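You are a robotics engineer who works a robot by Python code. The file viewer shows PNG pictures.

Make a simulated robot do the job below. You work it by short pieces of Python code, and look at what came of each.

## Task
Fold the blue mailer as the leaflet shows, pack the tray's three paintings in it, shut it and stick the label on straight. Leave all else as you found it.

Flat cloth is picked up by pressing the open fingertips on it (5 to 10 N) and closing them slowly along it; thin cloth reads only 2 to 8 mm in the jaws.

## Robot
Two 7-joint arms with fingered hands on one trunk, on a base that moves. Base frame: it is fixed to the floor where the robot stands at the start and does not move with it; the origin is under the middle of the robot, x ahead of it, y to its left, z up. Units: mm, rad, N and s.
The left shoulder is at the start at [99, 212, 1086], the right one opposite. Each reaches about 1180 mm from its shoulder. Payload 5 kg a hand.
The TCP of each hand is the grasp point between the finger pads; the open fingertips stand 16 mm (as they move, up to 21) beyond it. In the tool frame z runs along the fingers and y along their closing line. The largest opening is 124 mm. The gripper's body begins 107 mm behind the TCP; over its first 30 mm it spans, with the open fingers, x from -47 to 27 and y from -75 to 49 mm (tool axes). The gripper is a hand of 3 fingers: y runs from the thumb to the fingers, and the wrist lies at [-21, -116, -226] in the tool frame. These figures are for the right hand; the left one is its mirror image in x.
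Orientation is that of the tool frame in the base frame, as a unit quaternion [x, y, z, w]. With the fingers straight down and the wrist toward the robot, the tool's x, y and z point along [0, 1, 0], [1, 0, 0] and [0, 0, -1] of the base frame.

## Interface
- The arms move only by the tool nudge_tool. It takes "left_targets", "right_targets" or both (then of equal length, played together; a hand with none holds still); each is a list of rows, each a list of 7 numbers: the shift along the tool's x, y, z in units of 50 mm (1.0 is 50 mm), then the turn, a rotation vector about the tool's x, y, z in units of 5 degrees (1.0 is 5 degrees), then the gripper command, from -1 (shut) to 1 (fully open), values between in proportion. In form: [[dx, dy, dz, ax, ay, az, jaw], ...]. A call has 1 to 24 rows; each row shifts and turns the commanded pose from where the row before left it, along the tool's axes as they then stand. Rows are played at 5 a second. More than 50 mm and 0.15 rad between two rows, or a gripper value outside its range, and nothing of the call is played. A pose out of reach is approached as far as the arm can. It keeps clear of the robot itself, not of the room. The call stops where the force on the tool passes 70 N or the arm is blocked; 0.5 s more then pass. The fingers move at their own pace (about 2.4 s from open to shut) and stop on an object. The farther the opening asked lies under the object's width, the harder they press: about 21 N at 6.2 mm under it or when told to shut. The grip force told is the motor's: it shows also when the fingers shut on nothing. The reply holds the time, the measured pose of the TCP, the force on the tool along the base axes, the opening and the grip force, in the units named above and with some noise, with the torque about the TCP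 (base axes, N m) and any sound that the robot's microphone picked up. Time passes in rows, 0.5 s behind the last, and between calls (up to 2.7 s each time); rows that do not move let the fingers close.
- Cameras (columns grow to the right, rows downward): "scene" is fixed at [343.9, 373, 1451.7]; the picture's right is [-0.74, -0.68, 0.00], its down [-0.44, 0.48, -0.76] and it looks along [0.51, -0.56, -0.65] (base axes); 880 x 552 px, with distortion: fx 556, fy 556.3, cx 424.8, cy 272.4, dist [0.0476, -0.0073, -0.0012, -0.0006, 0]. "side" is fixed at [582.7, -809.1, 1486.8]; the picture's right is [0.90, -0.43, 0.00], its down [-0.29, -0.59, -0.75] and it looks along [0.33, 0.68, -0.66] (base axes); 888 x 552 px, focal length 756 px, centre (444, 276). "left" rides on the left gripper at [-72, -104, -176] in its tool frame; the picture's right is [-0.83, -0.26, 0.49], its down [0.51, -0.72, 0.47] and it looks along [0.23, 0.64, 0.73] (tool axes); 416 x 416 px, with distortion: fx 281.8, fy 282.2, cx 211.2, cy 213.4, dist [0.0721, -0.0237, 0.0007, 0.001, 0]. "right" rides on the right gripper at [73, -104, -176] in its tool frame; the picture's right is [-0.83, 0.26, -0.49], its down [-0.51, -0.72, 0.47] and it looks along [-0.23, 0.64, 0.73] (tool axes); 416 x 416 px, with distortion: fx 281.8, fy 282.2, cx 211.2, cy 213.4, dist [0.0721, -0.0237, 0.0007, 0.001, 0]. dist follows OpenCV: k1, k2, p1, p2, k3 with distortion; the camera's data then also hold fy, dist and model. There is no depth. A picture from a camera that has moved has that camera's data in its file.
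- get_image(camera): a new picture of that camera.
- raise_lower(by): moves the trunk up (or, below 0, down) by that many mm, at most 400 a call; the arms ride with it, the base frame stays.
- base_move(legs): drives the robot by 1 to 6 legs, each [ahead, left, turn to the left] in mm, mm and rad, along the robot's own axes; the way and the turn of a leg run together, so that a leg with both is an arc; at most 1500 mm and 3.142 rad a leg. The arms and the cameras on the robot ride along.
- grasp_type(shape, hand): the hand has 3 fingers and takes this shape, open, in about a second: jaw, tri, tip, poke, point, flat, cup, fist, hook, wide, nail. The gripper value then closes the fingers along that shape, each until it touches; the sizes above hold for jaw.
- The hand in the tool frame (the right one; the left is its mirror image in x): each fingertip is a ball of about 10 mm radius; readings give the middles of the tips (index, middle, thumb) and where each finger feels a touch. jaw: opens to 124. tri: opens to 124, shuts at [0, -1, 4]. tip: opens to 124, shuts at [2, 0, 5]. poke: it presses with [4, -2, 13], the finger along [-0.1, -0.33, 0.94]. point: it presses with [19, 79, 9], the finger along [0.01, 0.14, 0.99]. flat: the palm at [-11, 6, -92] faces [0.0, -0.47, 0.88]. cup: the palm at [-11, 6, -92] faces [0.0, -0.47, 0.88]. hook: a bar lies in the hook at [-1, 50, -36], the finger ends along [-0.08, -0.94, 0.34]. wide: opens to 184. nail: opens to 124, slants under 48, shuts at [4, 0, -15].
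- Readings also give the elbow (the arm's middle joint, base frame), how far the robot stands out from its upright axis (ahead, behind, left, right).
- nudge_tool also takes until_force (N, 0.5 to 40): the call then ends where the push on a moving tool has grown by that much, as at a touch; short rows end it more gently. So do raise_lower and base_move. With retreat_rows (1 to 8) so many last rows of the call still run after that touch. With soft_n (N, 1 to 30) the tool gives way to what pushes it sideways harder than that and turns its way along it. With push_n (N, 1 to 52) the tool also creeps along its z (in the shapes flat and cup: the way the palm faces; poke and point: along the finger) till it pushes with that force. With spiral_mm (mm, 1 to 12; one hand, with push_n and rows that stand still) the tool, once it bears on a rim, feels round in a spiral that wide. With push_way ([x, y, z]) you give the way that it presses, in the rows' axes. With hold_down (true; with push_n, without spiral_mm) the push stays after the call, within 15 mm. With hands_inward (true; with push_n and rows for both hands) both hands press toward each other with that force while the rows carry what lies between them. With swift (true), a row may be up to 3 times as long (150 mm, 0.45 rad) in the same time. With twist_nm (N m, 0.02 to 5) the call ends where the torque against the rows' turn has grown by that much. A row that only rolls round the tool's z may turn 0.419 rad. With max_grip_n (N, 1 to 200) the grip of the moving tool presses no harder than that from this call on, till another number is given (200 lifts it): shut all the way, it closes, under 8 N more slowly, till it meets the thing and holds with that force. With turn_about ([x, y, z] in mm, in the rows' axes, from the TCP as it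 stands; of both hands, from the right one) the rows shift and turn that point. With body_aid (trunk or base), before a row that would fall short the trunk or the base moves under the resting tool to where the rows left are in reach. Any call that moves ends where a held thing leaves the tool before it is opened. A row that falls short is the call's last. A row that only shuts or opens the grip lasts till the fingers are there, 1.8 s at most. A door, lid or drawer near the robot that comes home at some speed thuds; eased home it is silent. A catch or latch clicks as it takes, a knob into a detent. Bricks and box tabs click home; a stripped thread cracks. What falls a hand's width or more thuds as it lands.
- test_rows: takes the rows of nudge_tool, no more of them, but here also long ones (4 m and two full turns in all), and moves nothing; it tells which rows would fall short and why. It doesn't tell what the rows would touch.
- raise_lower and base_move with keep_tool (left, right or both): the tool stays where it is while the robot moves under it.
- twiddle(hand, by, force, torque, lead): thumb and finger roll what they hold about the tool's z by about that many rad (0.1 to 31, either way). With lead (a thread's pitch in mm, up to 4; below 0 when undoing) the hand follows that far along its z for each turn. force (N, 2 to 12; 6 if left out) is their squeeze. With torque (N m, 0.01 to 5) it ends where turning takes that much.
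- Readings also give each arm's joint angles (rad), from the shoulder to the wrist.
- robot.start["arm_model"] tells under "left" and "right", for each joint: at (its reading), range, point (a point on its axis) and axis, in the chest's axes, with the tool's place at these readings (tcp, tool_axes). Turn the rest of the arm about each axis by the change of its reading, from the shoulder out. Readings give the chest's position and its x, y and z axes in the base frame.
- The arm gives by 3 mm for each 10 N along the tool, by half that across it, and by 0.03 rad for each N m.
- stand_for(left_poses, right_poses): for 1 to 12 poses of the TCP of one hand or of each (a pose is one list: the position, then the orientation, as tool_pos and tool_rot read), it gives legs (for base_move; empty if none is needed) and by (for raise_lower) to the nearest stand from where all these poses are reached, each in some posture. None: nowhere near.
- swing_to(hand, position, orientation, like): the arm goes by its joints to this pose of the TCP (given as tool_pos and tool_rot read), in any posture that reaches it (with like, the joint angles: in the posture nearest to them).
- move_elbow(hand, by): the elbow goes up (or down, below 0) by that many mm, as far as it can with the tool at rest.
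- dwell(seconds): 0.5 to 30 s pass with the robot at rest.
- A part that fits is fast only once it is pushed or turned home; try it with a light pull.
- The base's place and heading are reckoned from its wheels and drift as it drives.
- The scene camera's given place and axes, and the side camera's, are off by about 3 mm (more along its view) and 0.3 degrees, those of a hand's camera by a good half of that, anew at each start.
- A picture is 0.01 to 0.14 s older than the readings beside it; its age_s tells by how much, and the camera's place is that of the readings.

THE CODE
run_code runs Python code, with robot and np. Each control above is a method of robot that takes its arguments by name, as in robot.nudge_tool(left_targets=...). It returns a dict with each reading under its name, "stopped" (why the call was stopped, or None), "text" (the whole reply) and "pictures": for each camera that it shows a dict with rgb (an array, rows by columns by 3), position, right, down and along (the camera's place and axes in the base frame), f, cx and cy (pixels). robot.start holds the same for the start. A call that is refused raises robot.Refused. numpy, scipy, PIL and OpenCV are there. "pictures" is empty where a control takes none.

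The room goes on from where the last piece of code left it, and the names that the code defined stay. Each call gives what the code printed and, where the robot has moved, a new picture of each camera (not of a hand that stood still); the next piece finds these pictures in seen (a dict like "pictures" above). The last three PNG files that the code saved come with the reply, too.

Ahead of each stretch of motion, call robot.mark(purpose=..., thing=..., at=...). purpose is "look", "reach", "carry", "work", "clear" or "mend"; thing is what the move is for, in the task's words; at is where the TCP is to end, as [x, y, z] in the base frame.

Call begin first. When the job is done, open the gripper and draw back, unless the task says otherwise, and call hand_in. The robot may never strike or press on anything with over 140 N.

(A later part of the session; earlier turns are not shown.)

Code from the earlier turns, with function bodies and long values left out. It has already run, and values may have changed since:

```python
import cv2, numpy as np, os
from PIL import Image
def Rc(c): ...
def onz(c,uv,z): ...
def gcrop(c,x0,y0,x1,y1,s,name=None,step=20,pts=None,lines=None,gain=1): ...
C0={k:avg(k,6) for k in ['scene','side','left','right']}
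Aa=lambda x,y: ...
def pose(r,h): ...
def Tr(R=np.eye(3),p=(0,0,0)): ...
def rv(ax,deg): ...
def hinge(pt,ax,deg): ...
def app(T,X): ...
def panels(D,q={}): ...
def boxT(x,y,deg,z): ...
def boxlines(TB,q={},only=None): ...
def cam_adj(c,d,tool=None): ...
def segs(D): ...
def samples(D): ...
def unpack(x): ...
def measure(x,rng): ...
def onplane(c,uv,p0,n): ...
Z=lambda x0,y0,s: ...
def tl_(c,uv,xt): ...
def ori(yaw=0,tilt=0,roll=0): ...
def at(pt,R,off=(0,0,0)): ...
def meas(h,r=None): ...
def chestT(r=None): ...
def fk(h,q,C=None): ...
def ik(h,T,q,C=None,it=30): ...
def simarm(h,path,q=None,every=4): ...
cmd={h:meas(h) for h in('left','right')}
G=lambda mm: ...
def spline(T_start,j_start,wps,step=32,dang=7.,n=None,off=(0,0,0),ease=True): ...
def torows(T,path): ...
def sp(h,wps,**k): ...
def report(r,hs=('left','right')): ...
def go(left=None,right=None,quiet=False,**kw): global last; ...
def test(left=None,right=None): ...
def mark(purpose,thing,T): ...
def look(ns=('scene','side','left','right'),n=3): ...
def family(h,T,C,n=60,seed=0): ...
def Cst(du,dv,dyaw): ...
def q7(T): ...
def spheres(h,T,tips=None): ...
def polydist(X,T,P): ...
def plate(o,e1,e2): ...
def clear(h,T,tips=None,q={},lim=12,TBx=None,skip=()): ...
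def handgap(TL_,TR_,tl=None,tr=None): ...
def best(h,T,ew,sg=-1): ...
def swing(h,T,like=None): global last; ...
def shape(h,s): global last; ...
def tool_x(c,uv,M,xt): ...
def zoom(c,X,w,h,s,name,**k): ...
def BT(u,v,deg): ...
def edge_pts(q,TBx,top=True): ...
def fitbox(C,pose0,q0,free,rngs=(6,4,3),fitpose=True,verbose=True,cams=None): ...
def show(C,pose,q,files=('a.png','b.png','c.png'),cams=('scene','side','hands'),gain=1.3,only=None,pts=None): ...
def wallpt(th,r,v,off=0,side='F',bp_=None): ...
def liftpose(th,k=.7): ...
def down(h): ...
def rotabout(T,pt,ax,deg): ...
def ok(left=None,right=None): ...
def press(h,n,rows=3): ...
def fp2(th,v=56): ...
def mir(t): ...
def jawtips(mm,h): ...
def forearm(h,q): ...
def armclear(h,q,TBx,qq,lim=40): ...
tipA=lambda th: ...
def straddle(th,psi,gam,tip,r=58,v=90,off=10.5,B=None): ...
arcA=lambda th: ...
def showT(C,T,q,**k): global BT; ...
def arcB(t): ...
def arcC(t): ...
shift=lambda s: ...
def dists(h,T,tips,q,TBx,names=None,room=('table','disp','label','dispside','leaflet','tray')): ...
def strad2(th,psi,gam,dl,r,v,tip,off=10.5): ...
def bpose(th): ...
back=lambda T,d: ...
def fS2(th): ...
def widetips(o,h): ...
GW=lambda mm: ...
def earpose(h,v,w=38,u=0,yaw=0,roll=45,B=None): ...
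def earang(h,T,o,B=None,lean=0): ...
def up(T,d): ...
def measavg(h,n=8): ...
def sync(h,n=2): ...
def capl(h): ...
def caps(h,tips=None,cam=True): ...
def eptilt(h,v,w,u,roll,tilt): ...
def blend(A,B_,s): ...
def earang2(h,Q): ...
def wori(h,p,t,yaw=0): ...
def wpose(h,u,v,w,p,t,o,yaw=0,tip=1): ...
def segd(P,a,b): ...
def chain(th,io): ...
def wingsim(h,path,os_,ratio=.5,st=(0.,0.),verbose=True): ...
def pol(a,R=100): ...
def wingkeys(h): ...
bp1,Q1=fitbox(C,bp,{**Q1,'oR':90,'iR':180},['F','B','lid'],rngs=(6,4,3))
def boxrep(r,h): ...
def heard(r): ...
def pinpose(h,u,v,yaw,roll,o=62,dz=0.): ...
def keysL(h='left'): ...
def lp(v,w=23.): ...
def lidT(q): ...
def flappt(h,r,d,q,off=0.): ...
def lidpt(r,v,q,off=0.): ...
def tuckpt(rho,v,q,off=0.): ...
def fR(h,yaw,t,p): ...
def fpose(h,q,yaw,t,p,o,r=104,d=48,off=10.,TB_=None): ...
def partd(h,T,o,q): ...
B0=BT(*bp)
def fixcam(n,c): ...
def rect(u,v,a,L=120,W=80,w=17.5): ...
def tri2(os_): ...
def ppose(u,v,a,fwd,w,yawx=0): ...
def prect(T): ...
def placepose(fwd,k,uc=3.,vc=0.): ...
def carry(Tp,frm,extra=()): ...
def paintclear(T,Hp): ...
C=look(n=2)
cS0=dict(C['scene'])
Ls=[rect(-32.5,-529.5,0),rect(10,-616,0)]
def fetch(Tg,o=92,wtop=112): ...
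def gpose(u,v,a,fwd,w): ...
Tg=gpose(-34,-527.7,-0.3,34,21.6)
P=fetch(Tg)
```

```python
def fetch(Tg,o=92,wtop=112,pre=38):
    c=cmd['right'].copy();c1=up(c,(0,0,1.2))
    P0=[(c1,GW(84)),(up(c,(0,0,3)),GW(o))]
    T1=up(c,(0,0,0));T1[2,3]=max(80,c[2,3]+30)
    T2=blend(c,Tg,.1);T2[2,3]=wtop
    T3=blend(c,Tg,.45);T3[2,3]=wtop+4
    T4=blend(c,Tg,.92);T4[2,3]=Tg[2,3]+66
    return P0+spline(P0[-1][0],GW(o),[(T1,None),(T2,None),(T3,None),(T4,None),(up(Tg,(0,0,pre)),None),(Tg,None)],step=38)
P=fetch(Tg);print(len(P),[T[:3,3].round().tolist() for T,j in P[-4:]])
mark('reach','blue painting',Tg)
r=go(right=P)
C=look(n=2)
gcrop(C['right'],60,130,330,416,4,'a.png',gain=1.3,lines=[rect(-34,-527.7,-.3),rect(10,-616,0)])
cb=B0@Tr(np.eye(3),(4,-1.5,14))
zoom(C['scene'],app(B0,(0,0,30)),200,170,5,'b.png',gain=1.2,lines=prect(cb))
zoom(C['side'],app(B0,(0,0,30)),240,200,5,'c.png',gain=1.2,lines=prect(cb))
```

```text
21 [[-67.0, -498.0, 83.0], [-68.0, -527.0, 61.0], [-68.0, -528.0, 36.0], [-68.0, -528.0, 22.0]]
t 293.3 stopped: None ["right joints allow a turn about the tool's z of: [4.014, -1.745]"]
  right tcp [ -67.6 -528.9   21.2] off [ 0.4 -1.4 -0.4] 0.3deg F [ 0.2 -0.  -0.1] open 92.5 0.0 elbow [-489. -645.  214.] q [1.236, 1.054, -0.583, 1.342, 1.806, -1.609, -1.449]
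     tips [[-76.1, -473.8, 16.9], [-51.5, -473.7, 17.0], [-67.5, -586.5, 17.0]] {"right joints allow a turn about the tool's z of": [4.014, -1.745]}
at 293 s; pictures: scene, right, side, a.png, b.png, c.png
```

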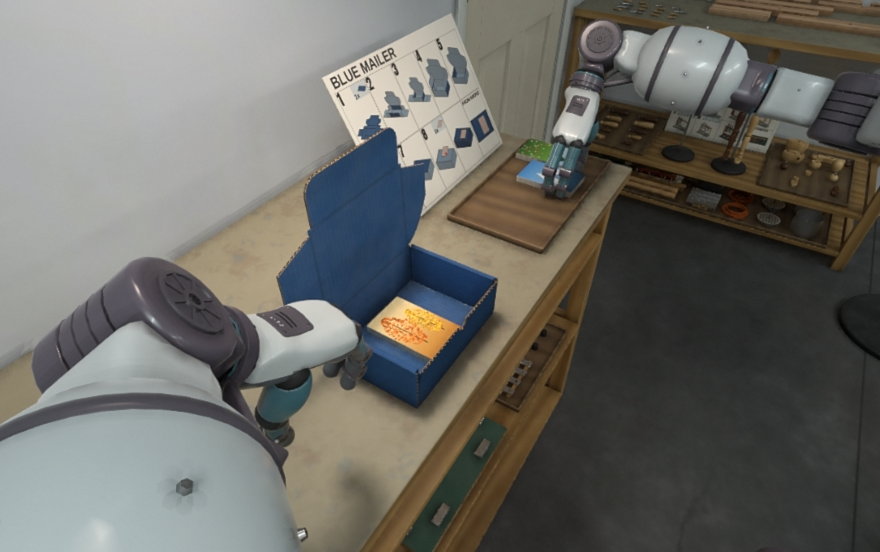

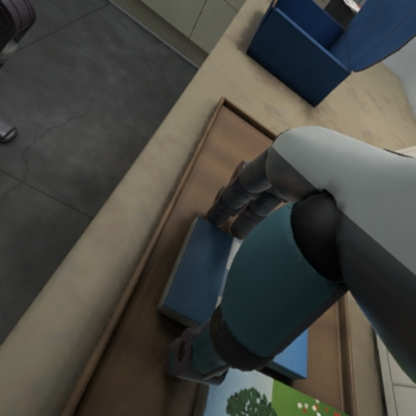

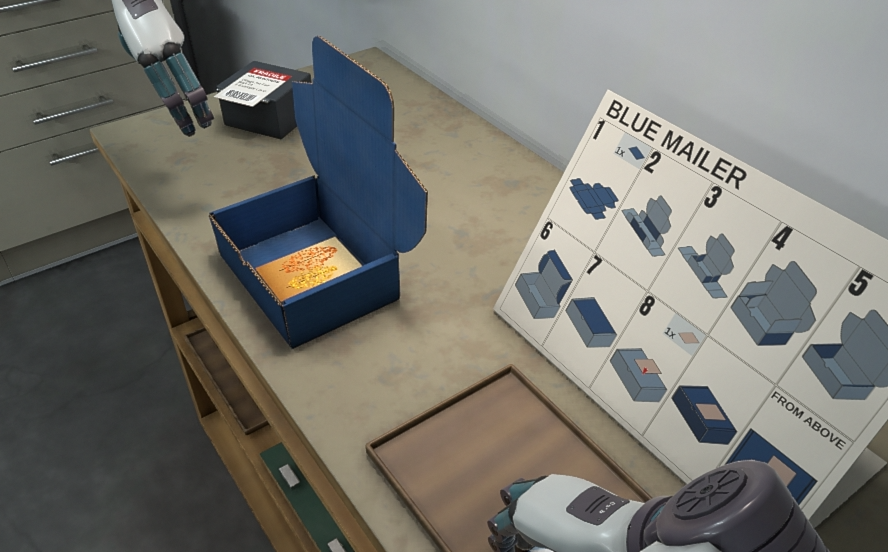

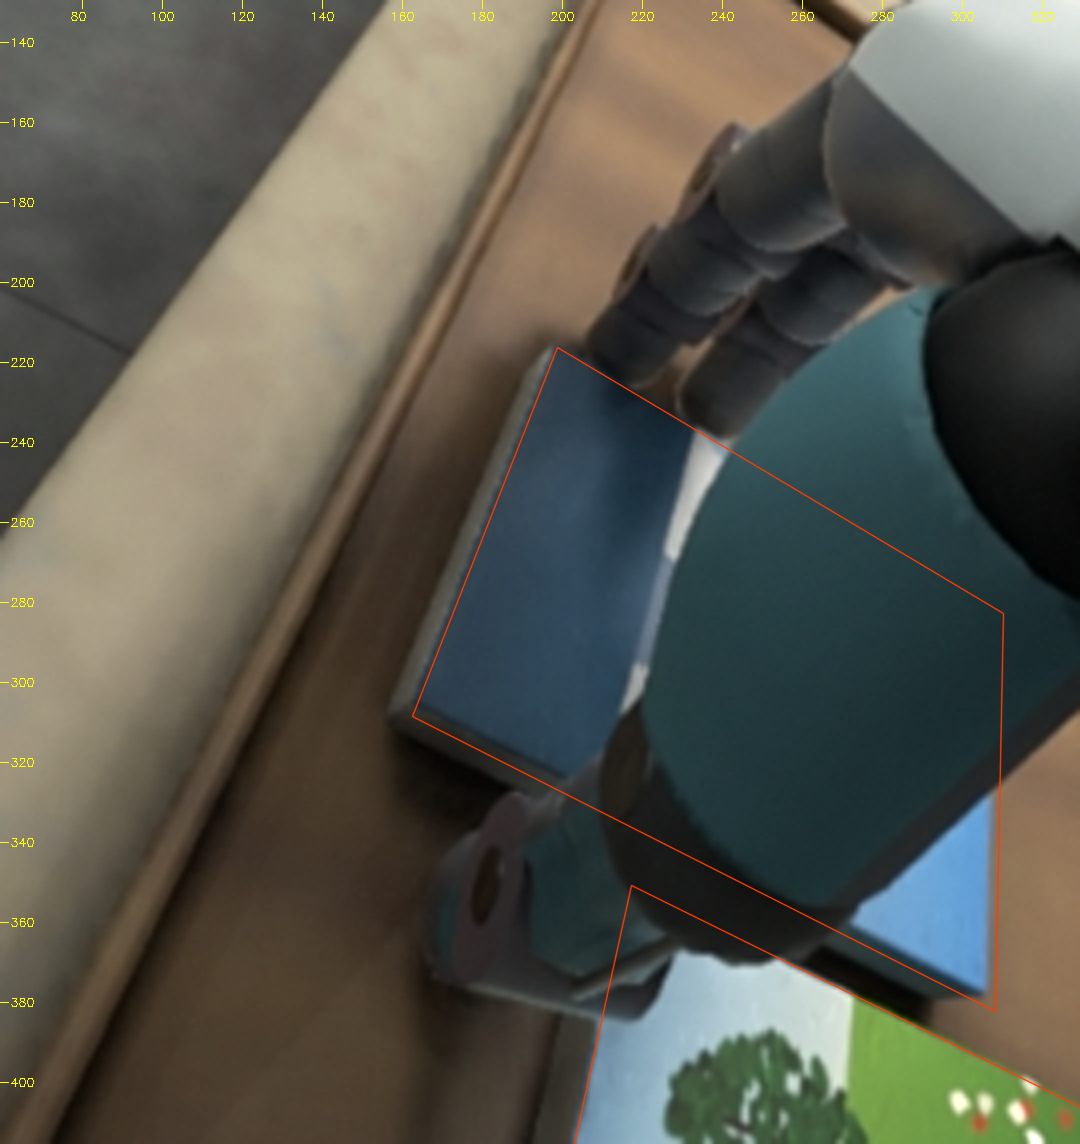

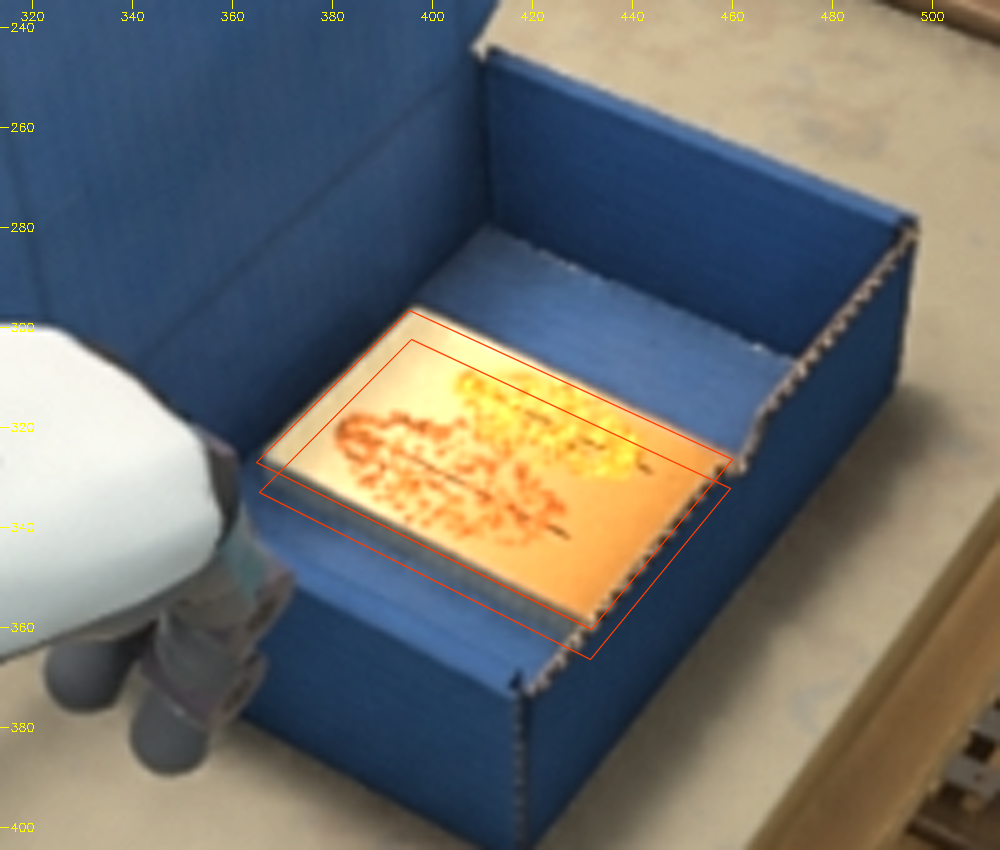

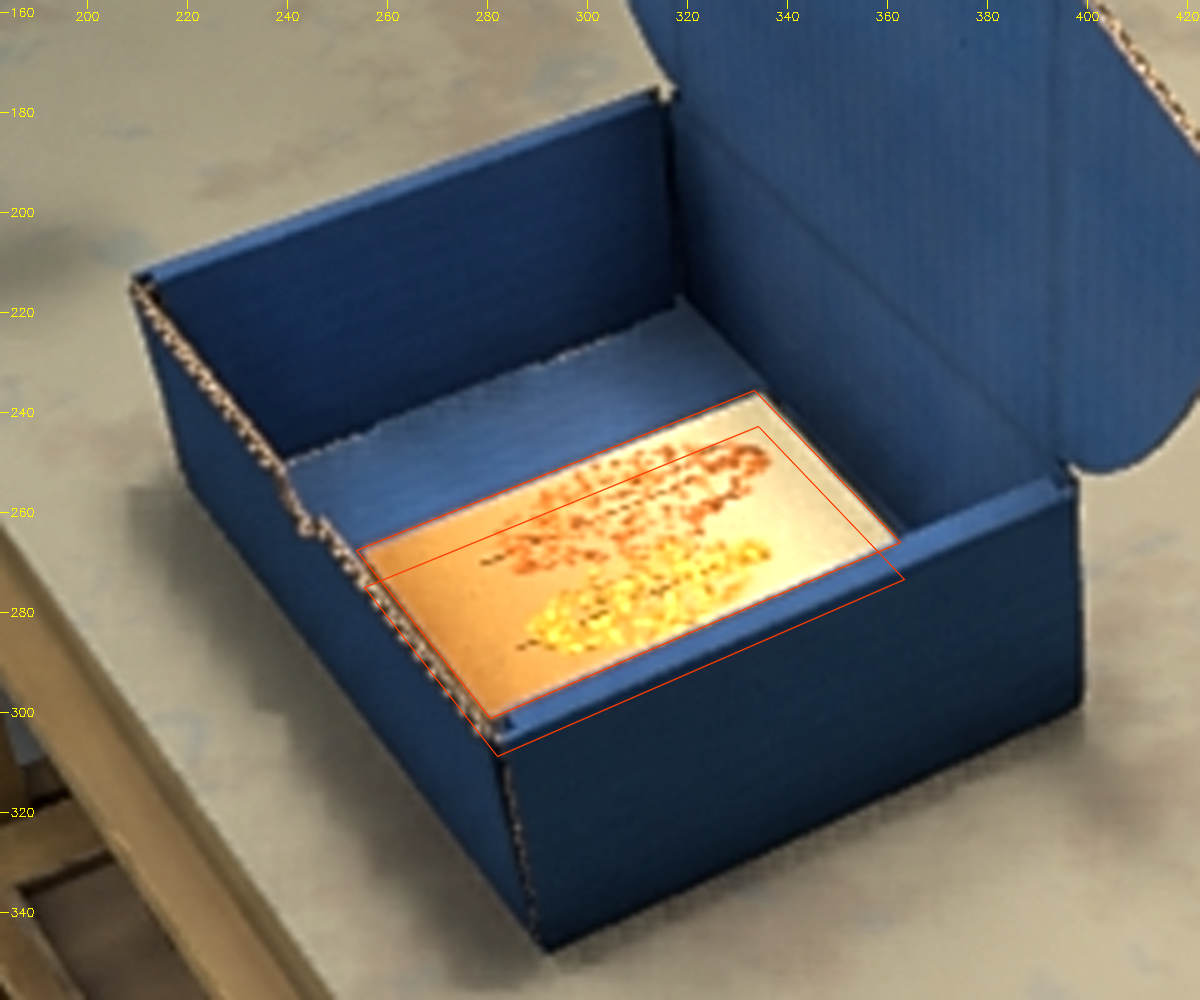

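```python
Tg2=up(Tg,(0,1.5,-0.4))
mark('carry','blue painting',up(Tg2,(0,4,26)))
r=go(right=[(Tg2,GW(90)),(Tg2,-1),(Tg2,-1),(up(Tg2,(0,1,5)),-1),(up(Tg2,(0,2,15)),-1),(up(Tg2,(0,4,26)),-1)],max_grip_n=5)
C=look(('scene','right'),n=2)
Hp=np.linalg.inv(Tg2)@Tr(rv((0,0,1),-.3),(-34.3,-526.2,17.5))
gcrop(C['right'],60,130,330,416,4,'a.png',gain=1.3,lines=prect(cmd['right']@Hp))
zoom(C['scene'],Tg2[:3,3],150,110,7,'b.png',lines=prect(meas('right')@Hp))
```

```text
t 295.1 stopped: None ["right joints allow a turn about the tool's z of: [4.014, -1.745]"]
  right tcp [ -68.3 -523.9   46.8] off [-0.3 -1.9 -0.4] 0.2deg F [-0.2  0.3 -1. ] open 73.5 5.1 elbow [-488. -647.  222.] q [1.257, 1.063, -0.571, 1.374, 1.812, -1.63, -1.405]
     tips [[-77.3, -478.4, 42.3], [-52.6, -476.4, 42.7], [-69.0, -572.6, 42.8]] {'right_touch': [[8.3, 38.3, 5.3], [-14.5, 38.9, 4.8], [0.1, -39.3, 3.8]], "right joints allow a turn about the tool's z of": [4.014, -1.745]}
at 295 s; pictures: scene, right, side, a.png, b.png
```

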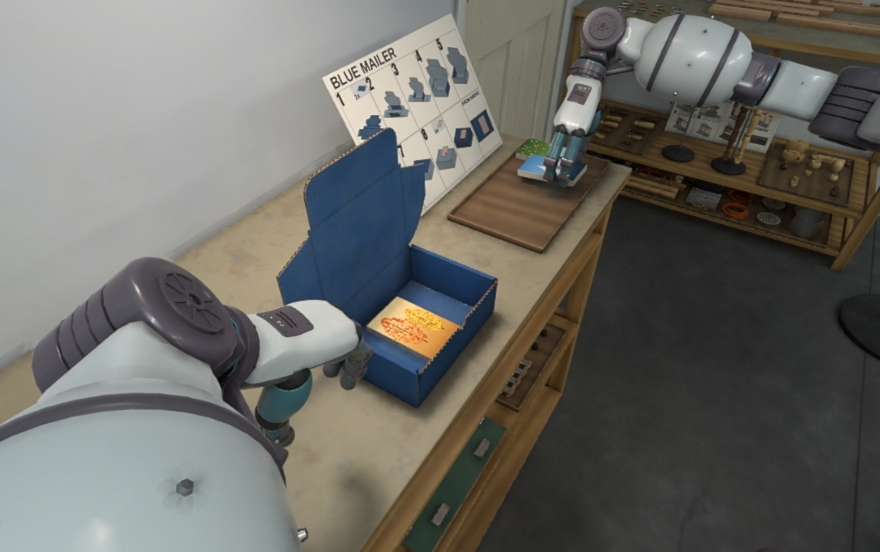

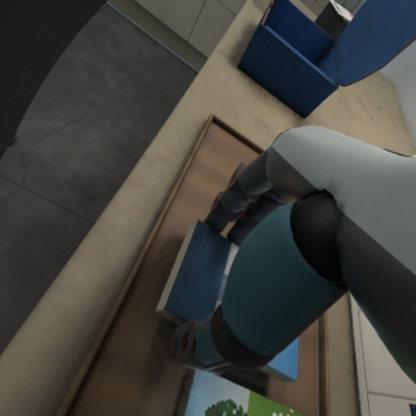

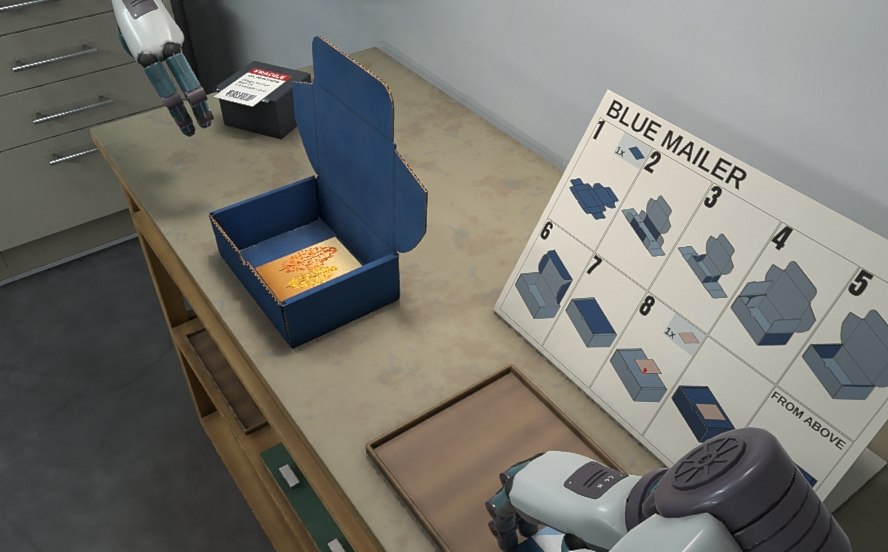

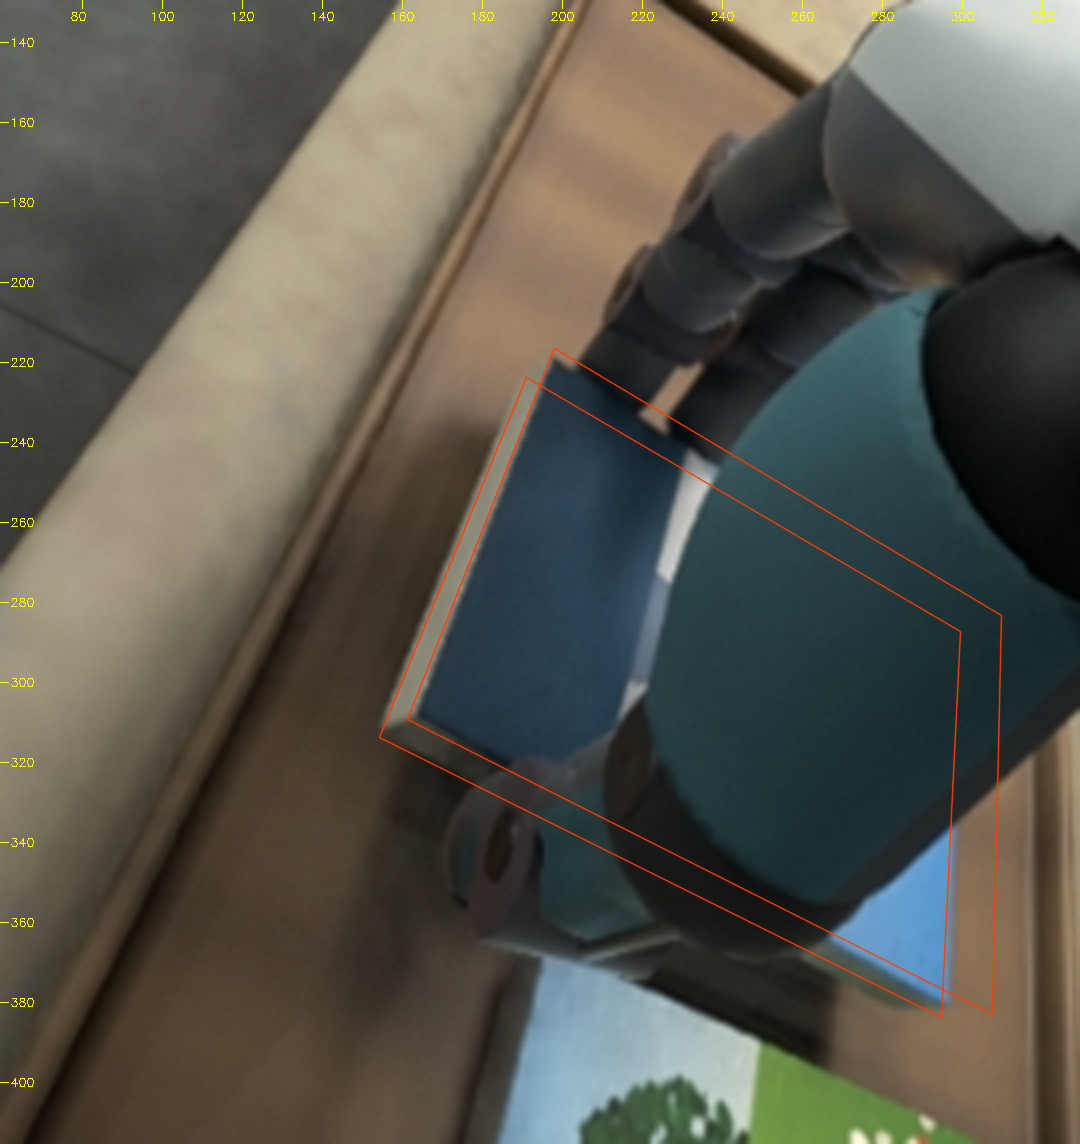

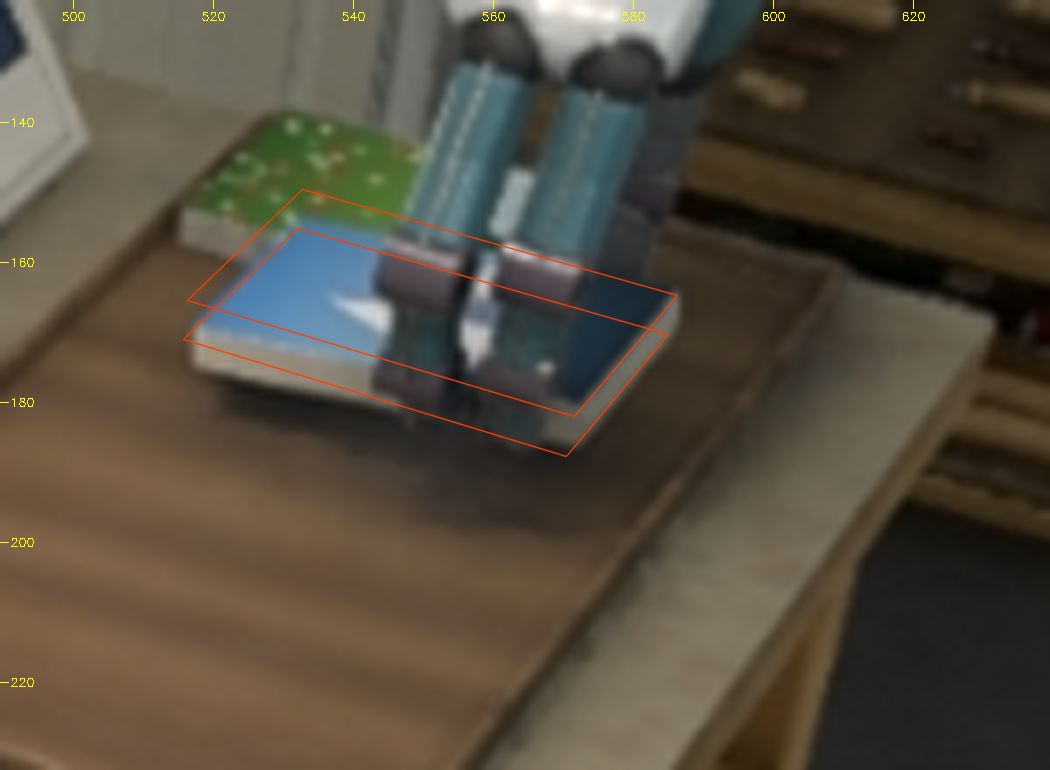

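```python
Tp=B0@Tr(rv((0,1,0),-4.5)@ori(90,0.4,0),(2.5-33.5,0,1+17+13+0.3))
wps=carry(Tp,cmd['right'])
c=cmd['right']
T1=blend(c,Tp,.1);T1[2,3]=84;T1[:3,:3]=Tp[:3,:3]
T2=blend(c,Tp,.6);T2[2,3]=132;T2[:3,:3]=Tp[:3,:3]
T3=up(Tp,(1,-28,0));T3[2,3]=124;T4=up(Tp,(1,0,0));T4[2,3]=90
P=sp('right',[(T1,None),(T2,None),(T3,None),(T4,None),(Tp,None)],step=32);print(len(P))
Hd=Hp.copy();Hd=Tr(rv((0,1,0),7),(0,0,4))@Tr(np.eye(3),(0,0,-4))@Hp
print((cmd['right']@Hd)[:3,:3].round(2),(Tp@Hd)[:3,:3].round(2))
for T,j in P[-12:]: print(T[:3,3].round(),paintclear(T,Hd),clear('right',T,widetips(76,'right'),Q1,TBx=B0,lim=16))
print(ok(right=P))
```

```text
21
[[ 0.99  0.    0.12]
 [-0.    1.   -0.  ]
 [-0.12  0.    0.99]] [[ 1.    0.    0.04]
 [-0.    1.   -0.  ]
 [-0.04 -0.    1.  ]]
[ -68. -245.  131.] {} {}
[ -68. -214.  132.] {} {}
[ -68. -182.  132.] {} {}
[ -68. -149.  131.] {} {}
[ -68. -115.  130.] {} {}
[-68. -84. 129.] {} {}
[-68. -55. 126.] {} {}
[-68. -30. 122.] {} {}
[-68.  -8.  97.] {} {}
[-68.  -6.  68.] {} {}
[-68.  -6.  44.] {'B': 15} {}
[-69.  -6.  32.] {'floor': 10, 'B': 14} {'floor': ('i3', 14.9)}
True
at 295 s; pictures: scene, side
```

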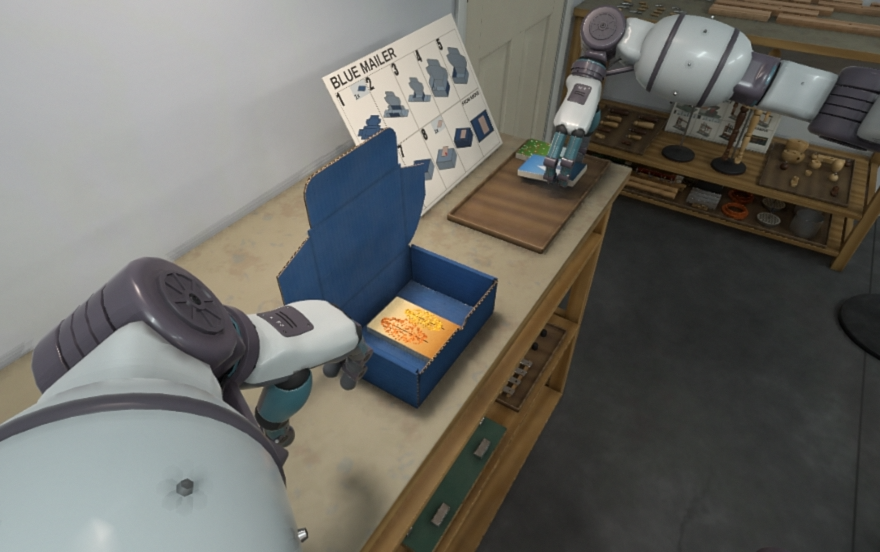

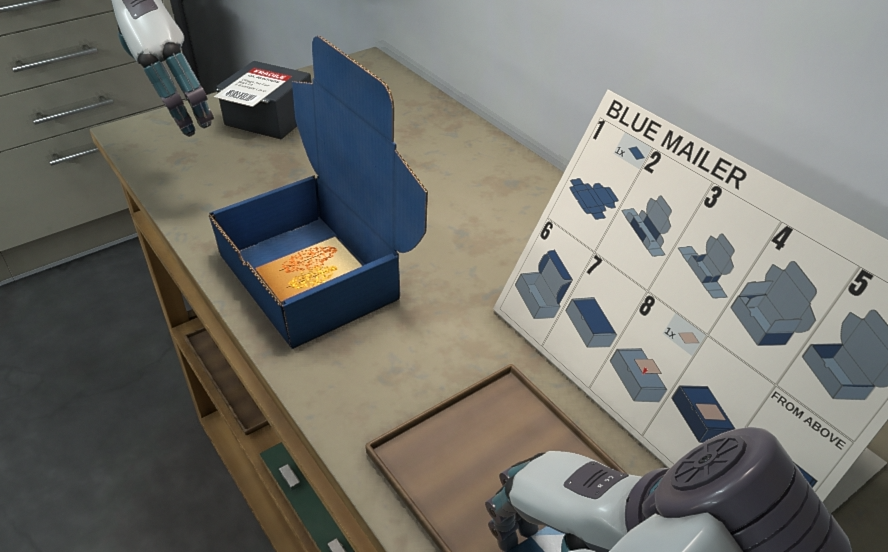

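```python
mark('carry','blue painting',Tp)
Cb=C
r=go(right=P[:3],max_grip_n=8)
C=look(('right',),n=2)
Image.fromarray(np.hstack([gcrop(c['right'],130,190,330,400,4,None,gain=1.3) for c in(Cb,C)])).save('a.png')
```

```text
t 296.0 stopped: None ["right joints allow a turn about the tool's z of: [3.84, -1.92]"]
  right tcp [ -66.5 -458.9   87.6] off [ 1.6 -0.7 -0.7] 0.3deg F [-0.3  0.1 -0.2] open 71.1 8.4 elbow [-491. -652.  228.] q [1.262, 1.079, -0.562, 1.56, 1.808, -1.541, -1.276]
     tips [[-73.9, -414.2, 82.1], [-51.2, -414.0, 84.4], [-66.9, -504.5, 83.4]] {'right_touch': [[8.1, 37.0, 5.3], [-15.5, 37.0, 5.3], [0.1, -37.6, 3.8]], "right joints allow a turn about the tool's z of": [3.84, -1.92]}
at 296 s; pictures: scene, right, side, a.png
```

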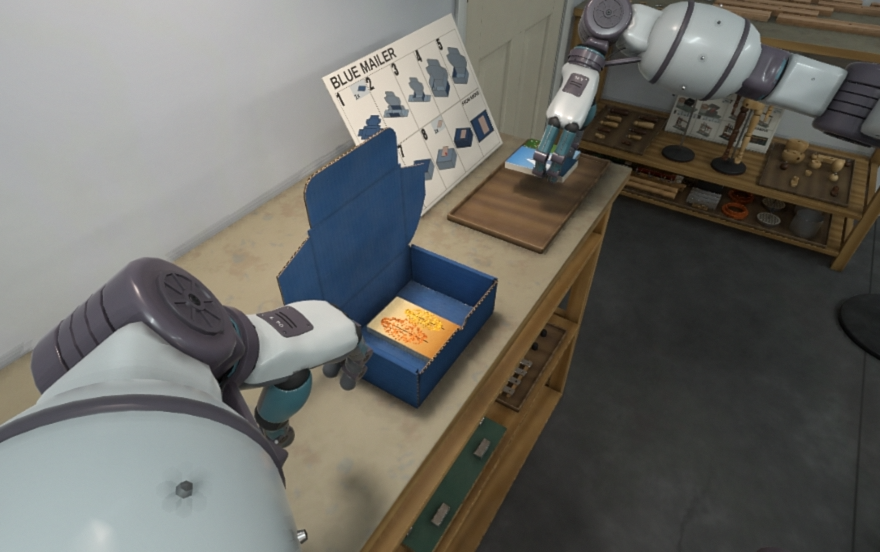

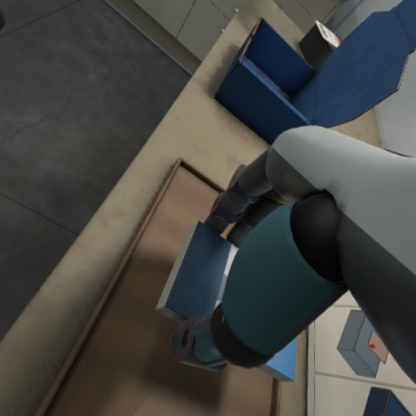

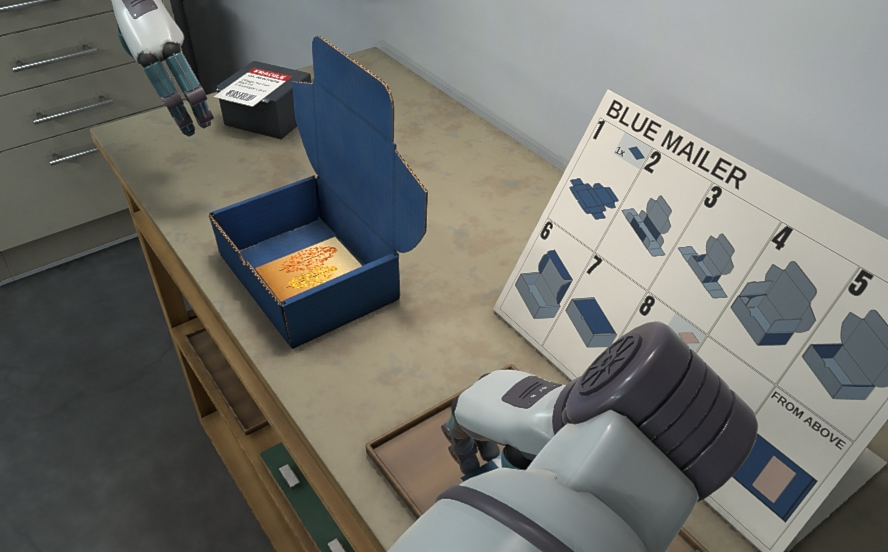

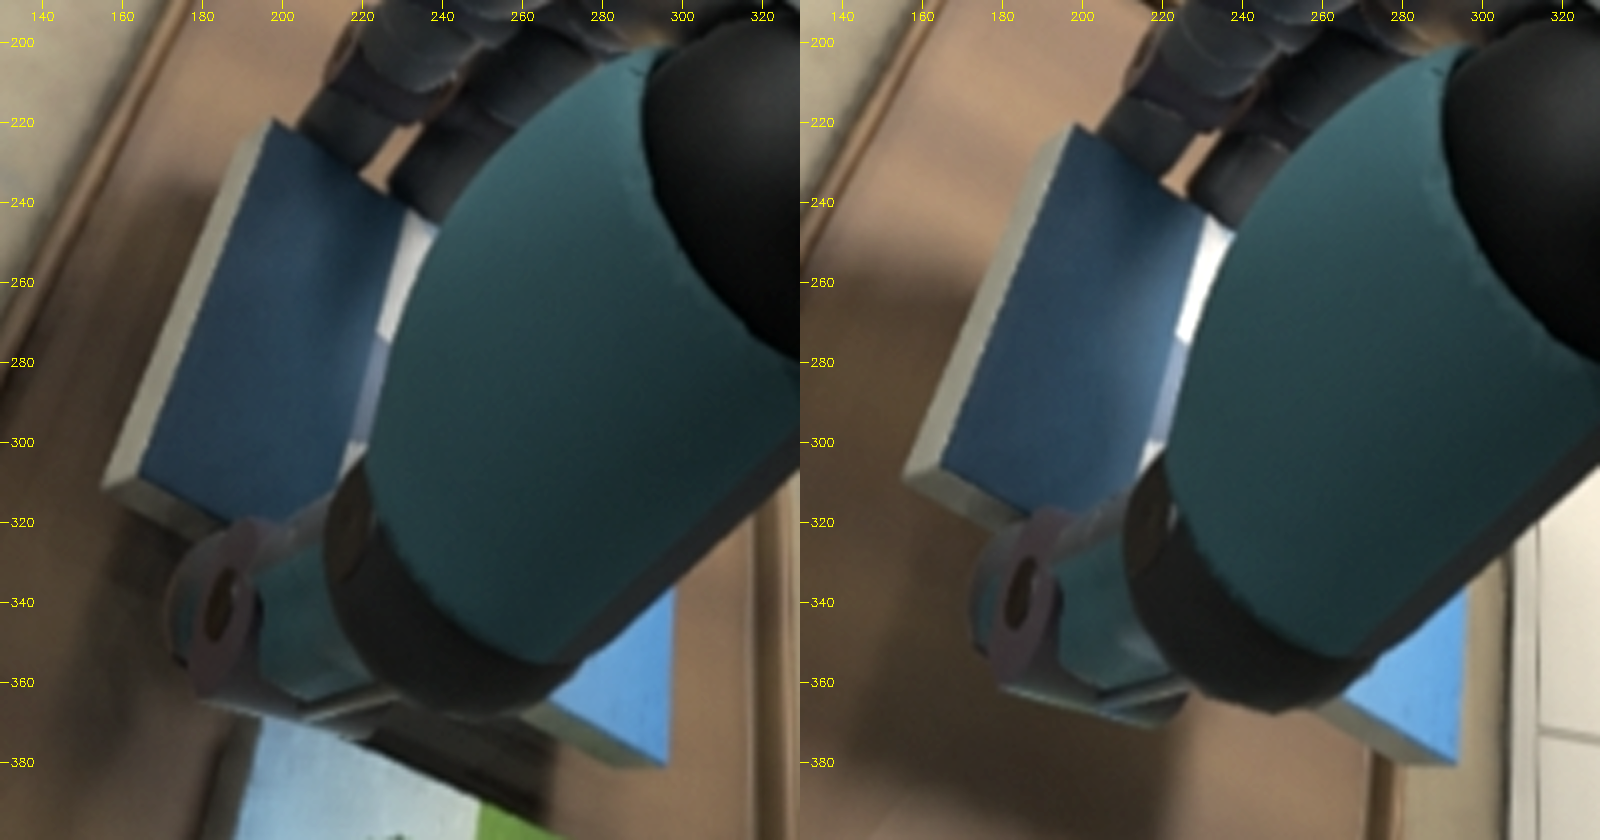

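```python
Rp=B0[:3,:3]@rv((0,1,0),-7)@ori(90,0.4,0)
Tp[:3,:3]=Rp
for T in(T2,T3,T4): T[:3,:3]=Rp
P=sp('right',[(T2,None),(T3,None),(T4,None),(Tp,None)],step=35);print(len(P))
mark('carry','blue painting',Tp)
r=go(right=P)
C=look(n=2)
gcrop(C['right'],60,130,330,416,4,'a.png',gain=1.5)
zoom(C['scene'],app(B0,(0,0,30)),200,170,5,'b.png',gain=1.2,lines=prect(B0@Tr(np.eye(3),(4,-1.5,27))))
```

```text
17
t 299.8 stopped: None ["right joints allow a turn about the tool's z of: [2.094, -2.793]"]
  right tcp [-66.8  -7.2  31.8] off [ 1.8 -0.9 -0.5] 0.1deg F [-0.  -0.1  0.7] open 69.3 8.0 elbow [-338. -456.  127.] q [1.381, 0.527, -0.901, 1.801, 1.288, -1.309, -0.623]
     tips [[-73.9, 37.5, 26.1], [-51.4, 37.6, 29.5], [-66.2, -52.2, 27.6]] {'right_touch': [[8.7, 37.0, 5.2], [-14.9, 36.6, 4.6], [0.5, -37.0, 3.5]], "right joints allow a turn about the tool's z of": [2.094, -2.793]}
at 300 s; pictures: scene, right, side, a.png, b.png
```

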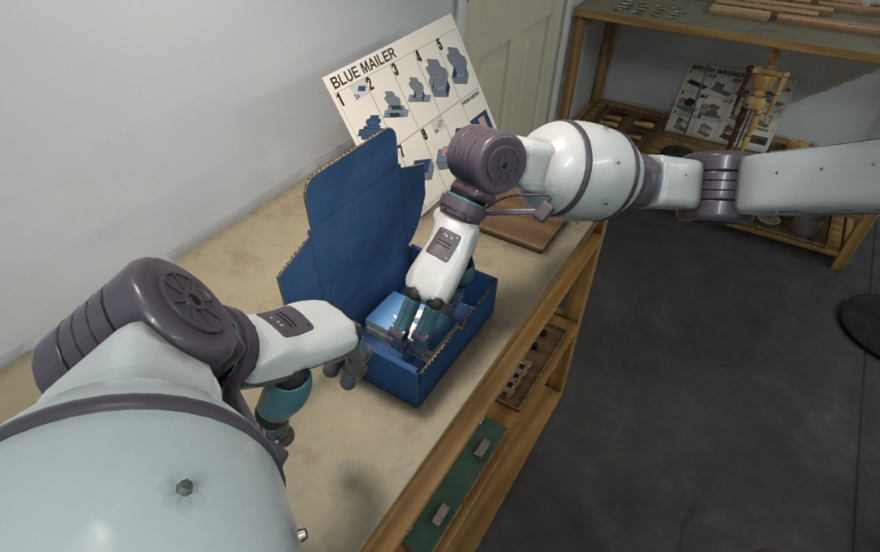

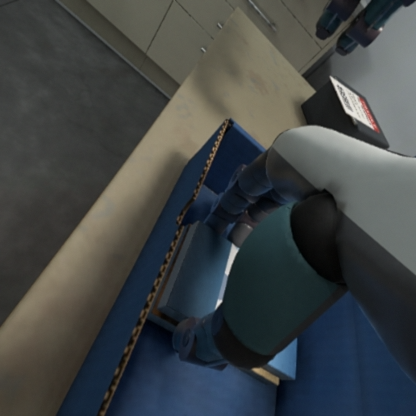

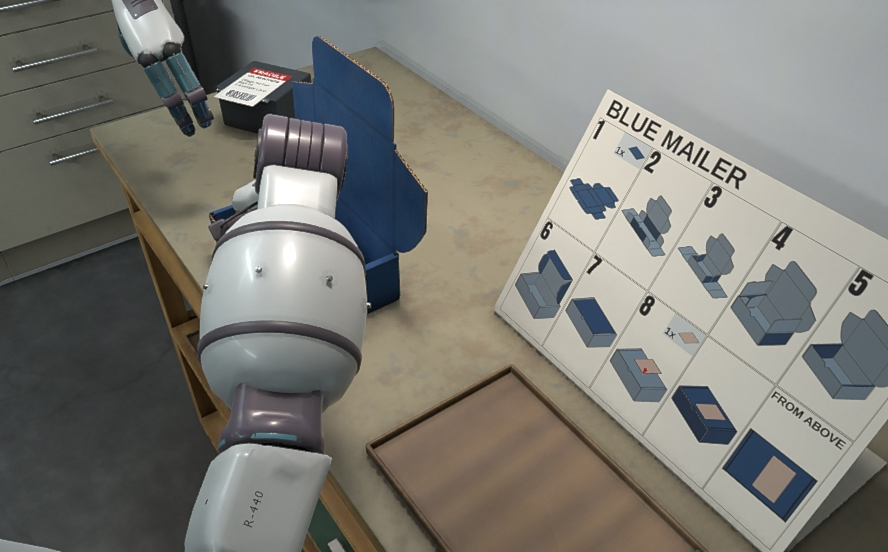

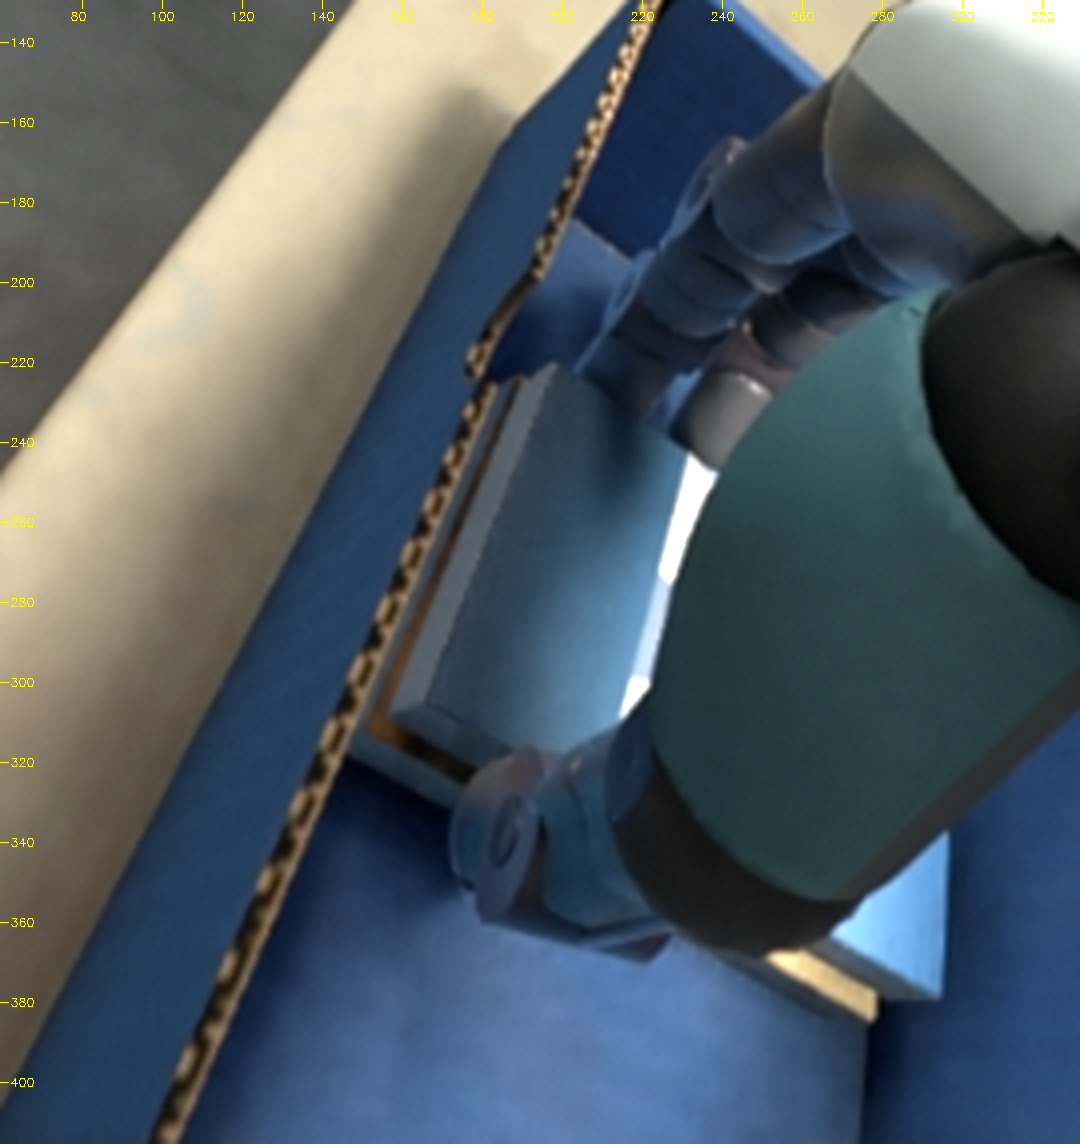

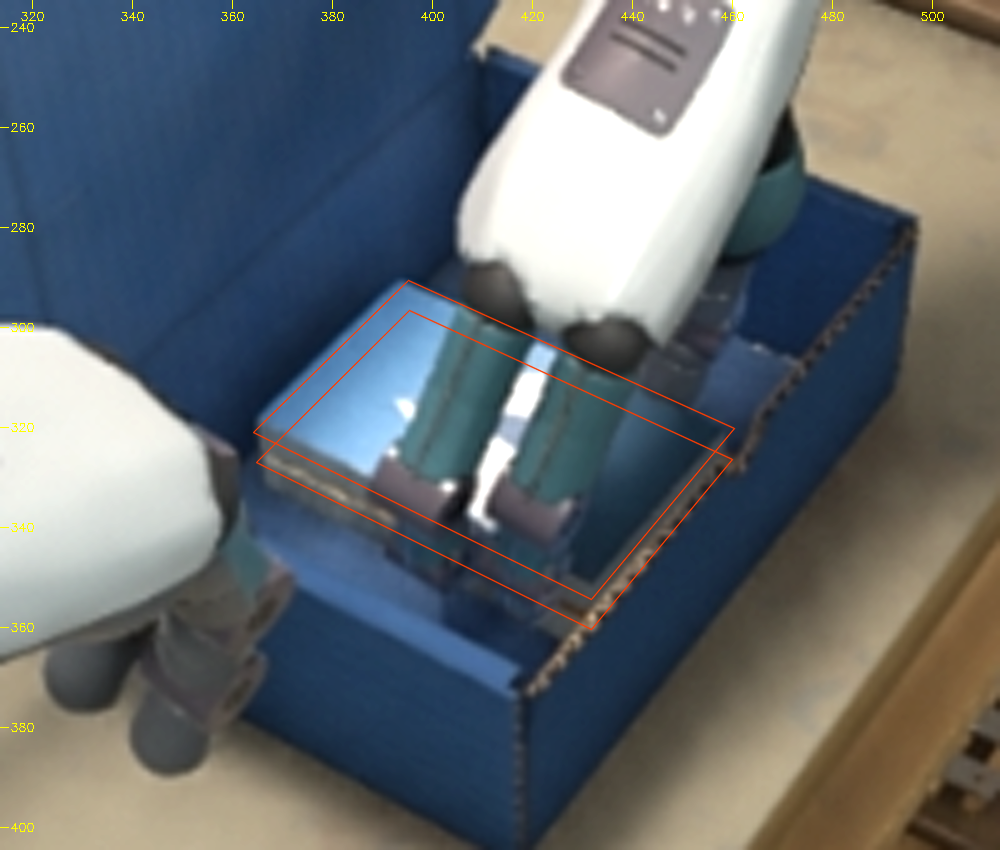

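```python
tpo=np.array(widetips(92,'right'));print(tpo.round(1))
def thumbpose(u,v,w): 
    R=ori(90,0.4,0);T=at((u,v,0),R,tpo[2]);T[2,3]=w;return T
Ta=thumbpose(8,-669.5,30.2)
P=fetch(Ta,pre=26);print(len(P),Ta[:3,3].round(1))
for T,j in P[:7]+P[-5:]: print(T[:3,3].round(),clear('right',T,widetips(92,'right'),Q1,TBx=B0,lim=14,skip=('tray','paint','table','floor')))
q=simarm('right',P,every=8);print(ok(right=P))
print(armclear('right',q,B0,Q1,lim=150))
```

```text
[[  9.   56.    4.5]
 [-16.   56.    5. ]
 [  0.  -56.    3. ]]
23 [   8.  -613.5   30.2]
[-69.  -6.  34.] {}
[-69.  -6.  35.] {}
[-69.  -6.  56.] {}
[-68.  -8.  86.] {}
[-64. -41. 106.] {}
[-60. -78. 113.] {}
[ -55. -113.  114.] {}
[  -1. -546.   99.] {}
[   3. -578.   92.] {}
[   8. -610.   67.] {}
[   8. -614.   44.] {}
[   8. -614.   30.] {}
right 0 [ 1.38  0.53 -0.9   1.8   1.29 -1.31 -0.62] err 0.000 elbow [-338. -455.  127.] wrist [ -75. -124.  259.]
right 8 [ 1.42  0.76 -0.73  1.77  1.57 -1.46 -0.81] err 0.000 elbow [-375. -551.  184.] wrist [ -44. -302.  341.]
right 16 [ 1.44  0.95 -0.63  1.31  1.76 -1.68 -1.33] err 0.000 elbow [-426. -618.  234.] wrist [   6. -595.  333.]
right 22 [ 1.53  0.89 -0.68  0.83  1.67 -1.77 -1.72] err 0.000 elbow [-393. -597.  243.] wrist [  29. -731.  255.]
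True
{}
at 300 s; pictures: scene, side
```

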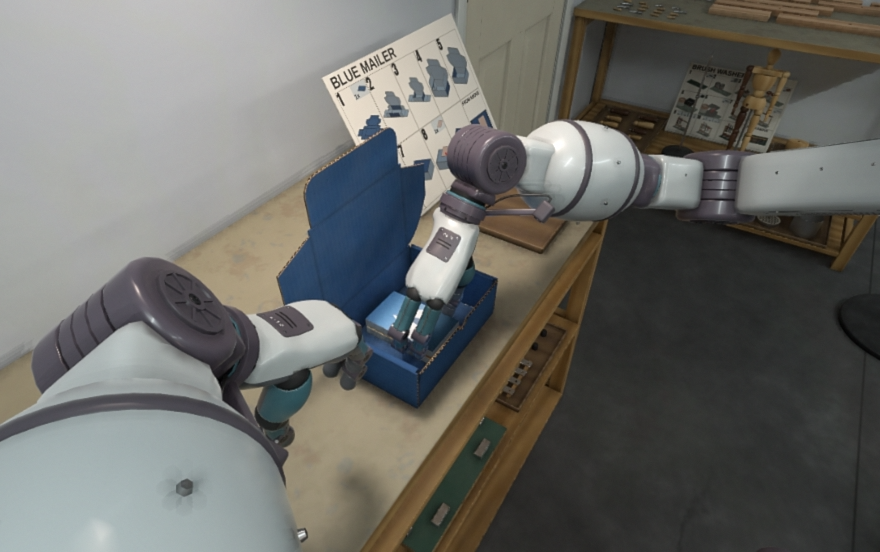

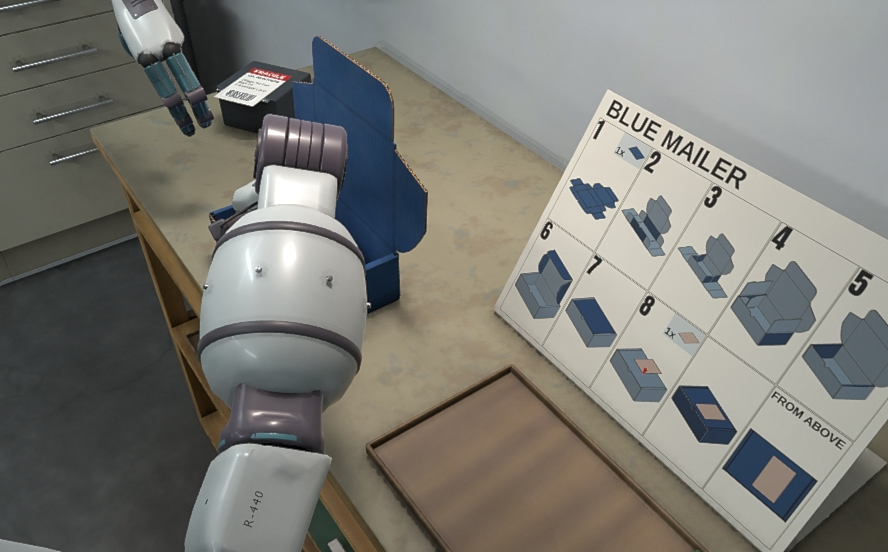

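```python
mark('reach','green painting',Ta)
r=go(right=P)
C=look(n=2)
gcrop(C['right'],60,130,330,416,4,'a.png',gain=1.3,lines=[rect(10,-616,0),rect(-20,-479.5,0,199,371,12)])
zoom(C['scene'],app(B0,(0,0,30)),200,170,5,'b.png',gain=1.2,lines=prect(B0@Tr(np.eye(3),(4,-1.5,27))))
```

```text
t 305.0 stopped: None ["right joints allow a turn about the tool's z of: [4.538, -1.222]"]
  right tcp [   7.3 -615.3   28.6] off [-0.7 -1.8 -1.6] 0.1deg F [-0.1 -0.1  0.1] open 92.2 0.1 elbow [-394. -597.  242.] q [1.527, 0.888, -0.665, 0.824, 1.665, -1.775, -1.717]
     tips [[-1.5, -559.7, 23.6], [21.9, -559.9, 23.8], [6.7, -672.1, 25.1]] {"right joints allow a turn about the tool's z of": [4.538, -1.222]}
at 305 s; pictures: scene, right, side, a.png, b.png
```

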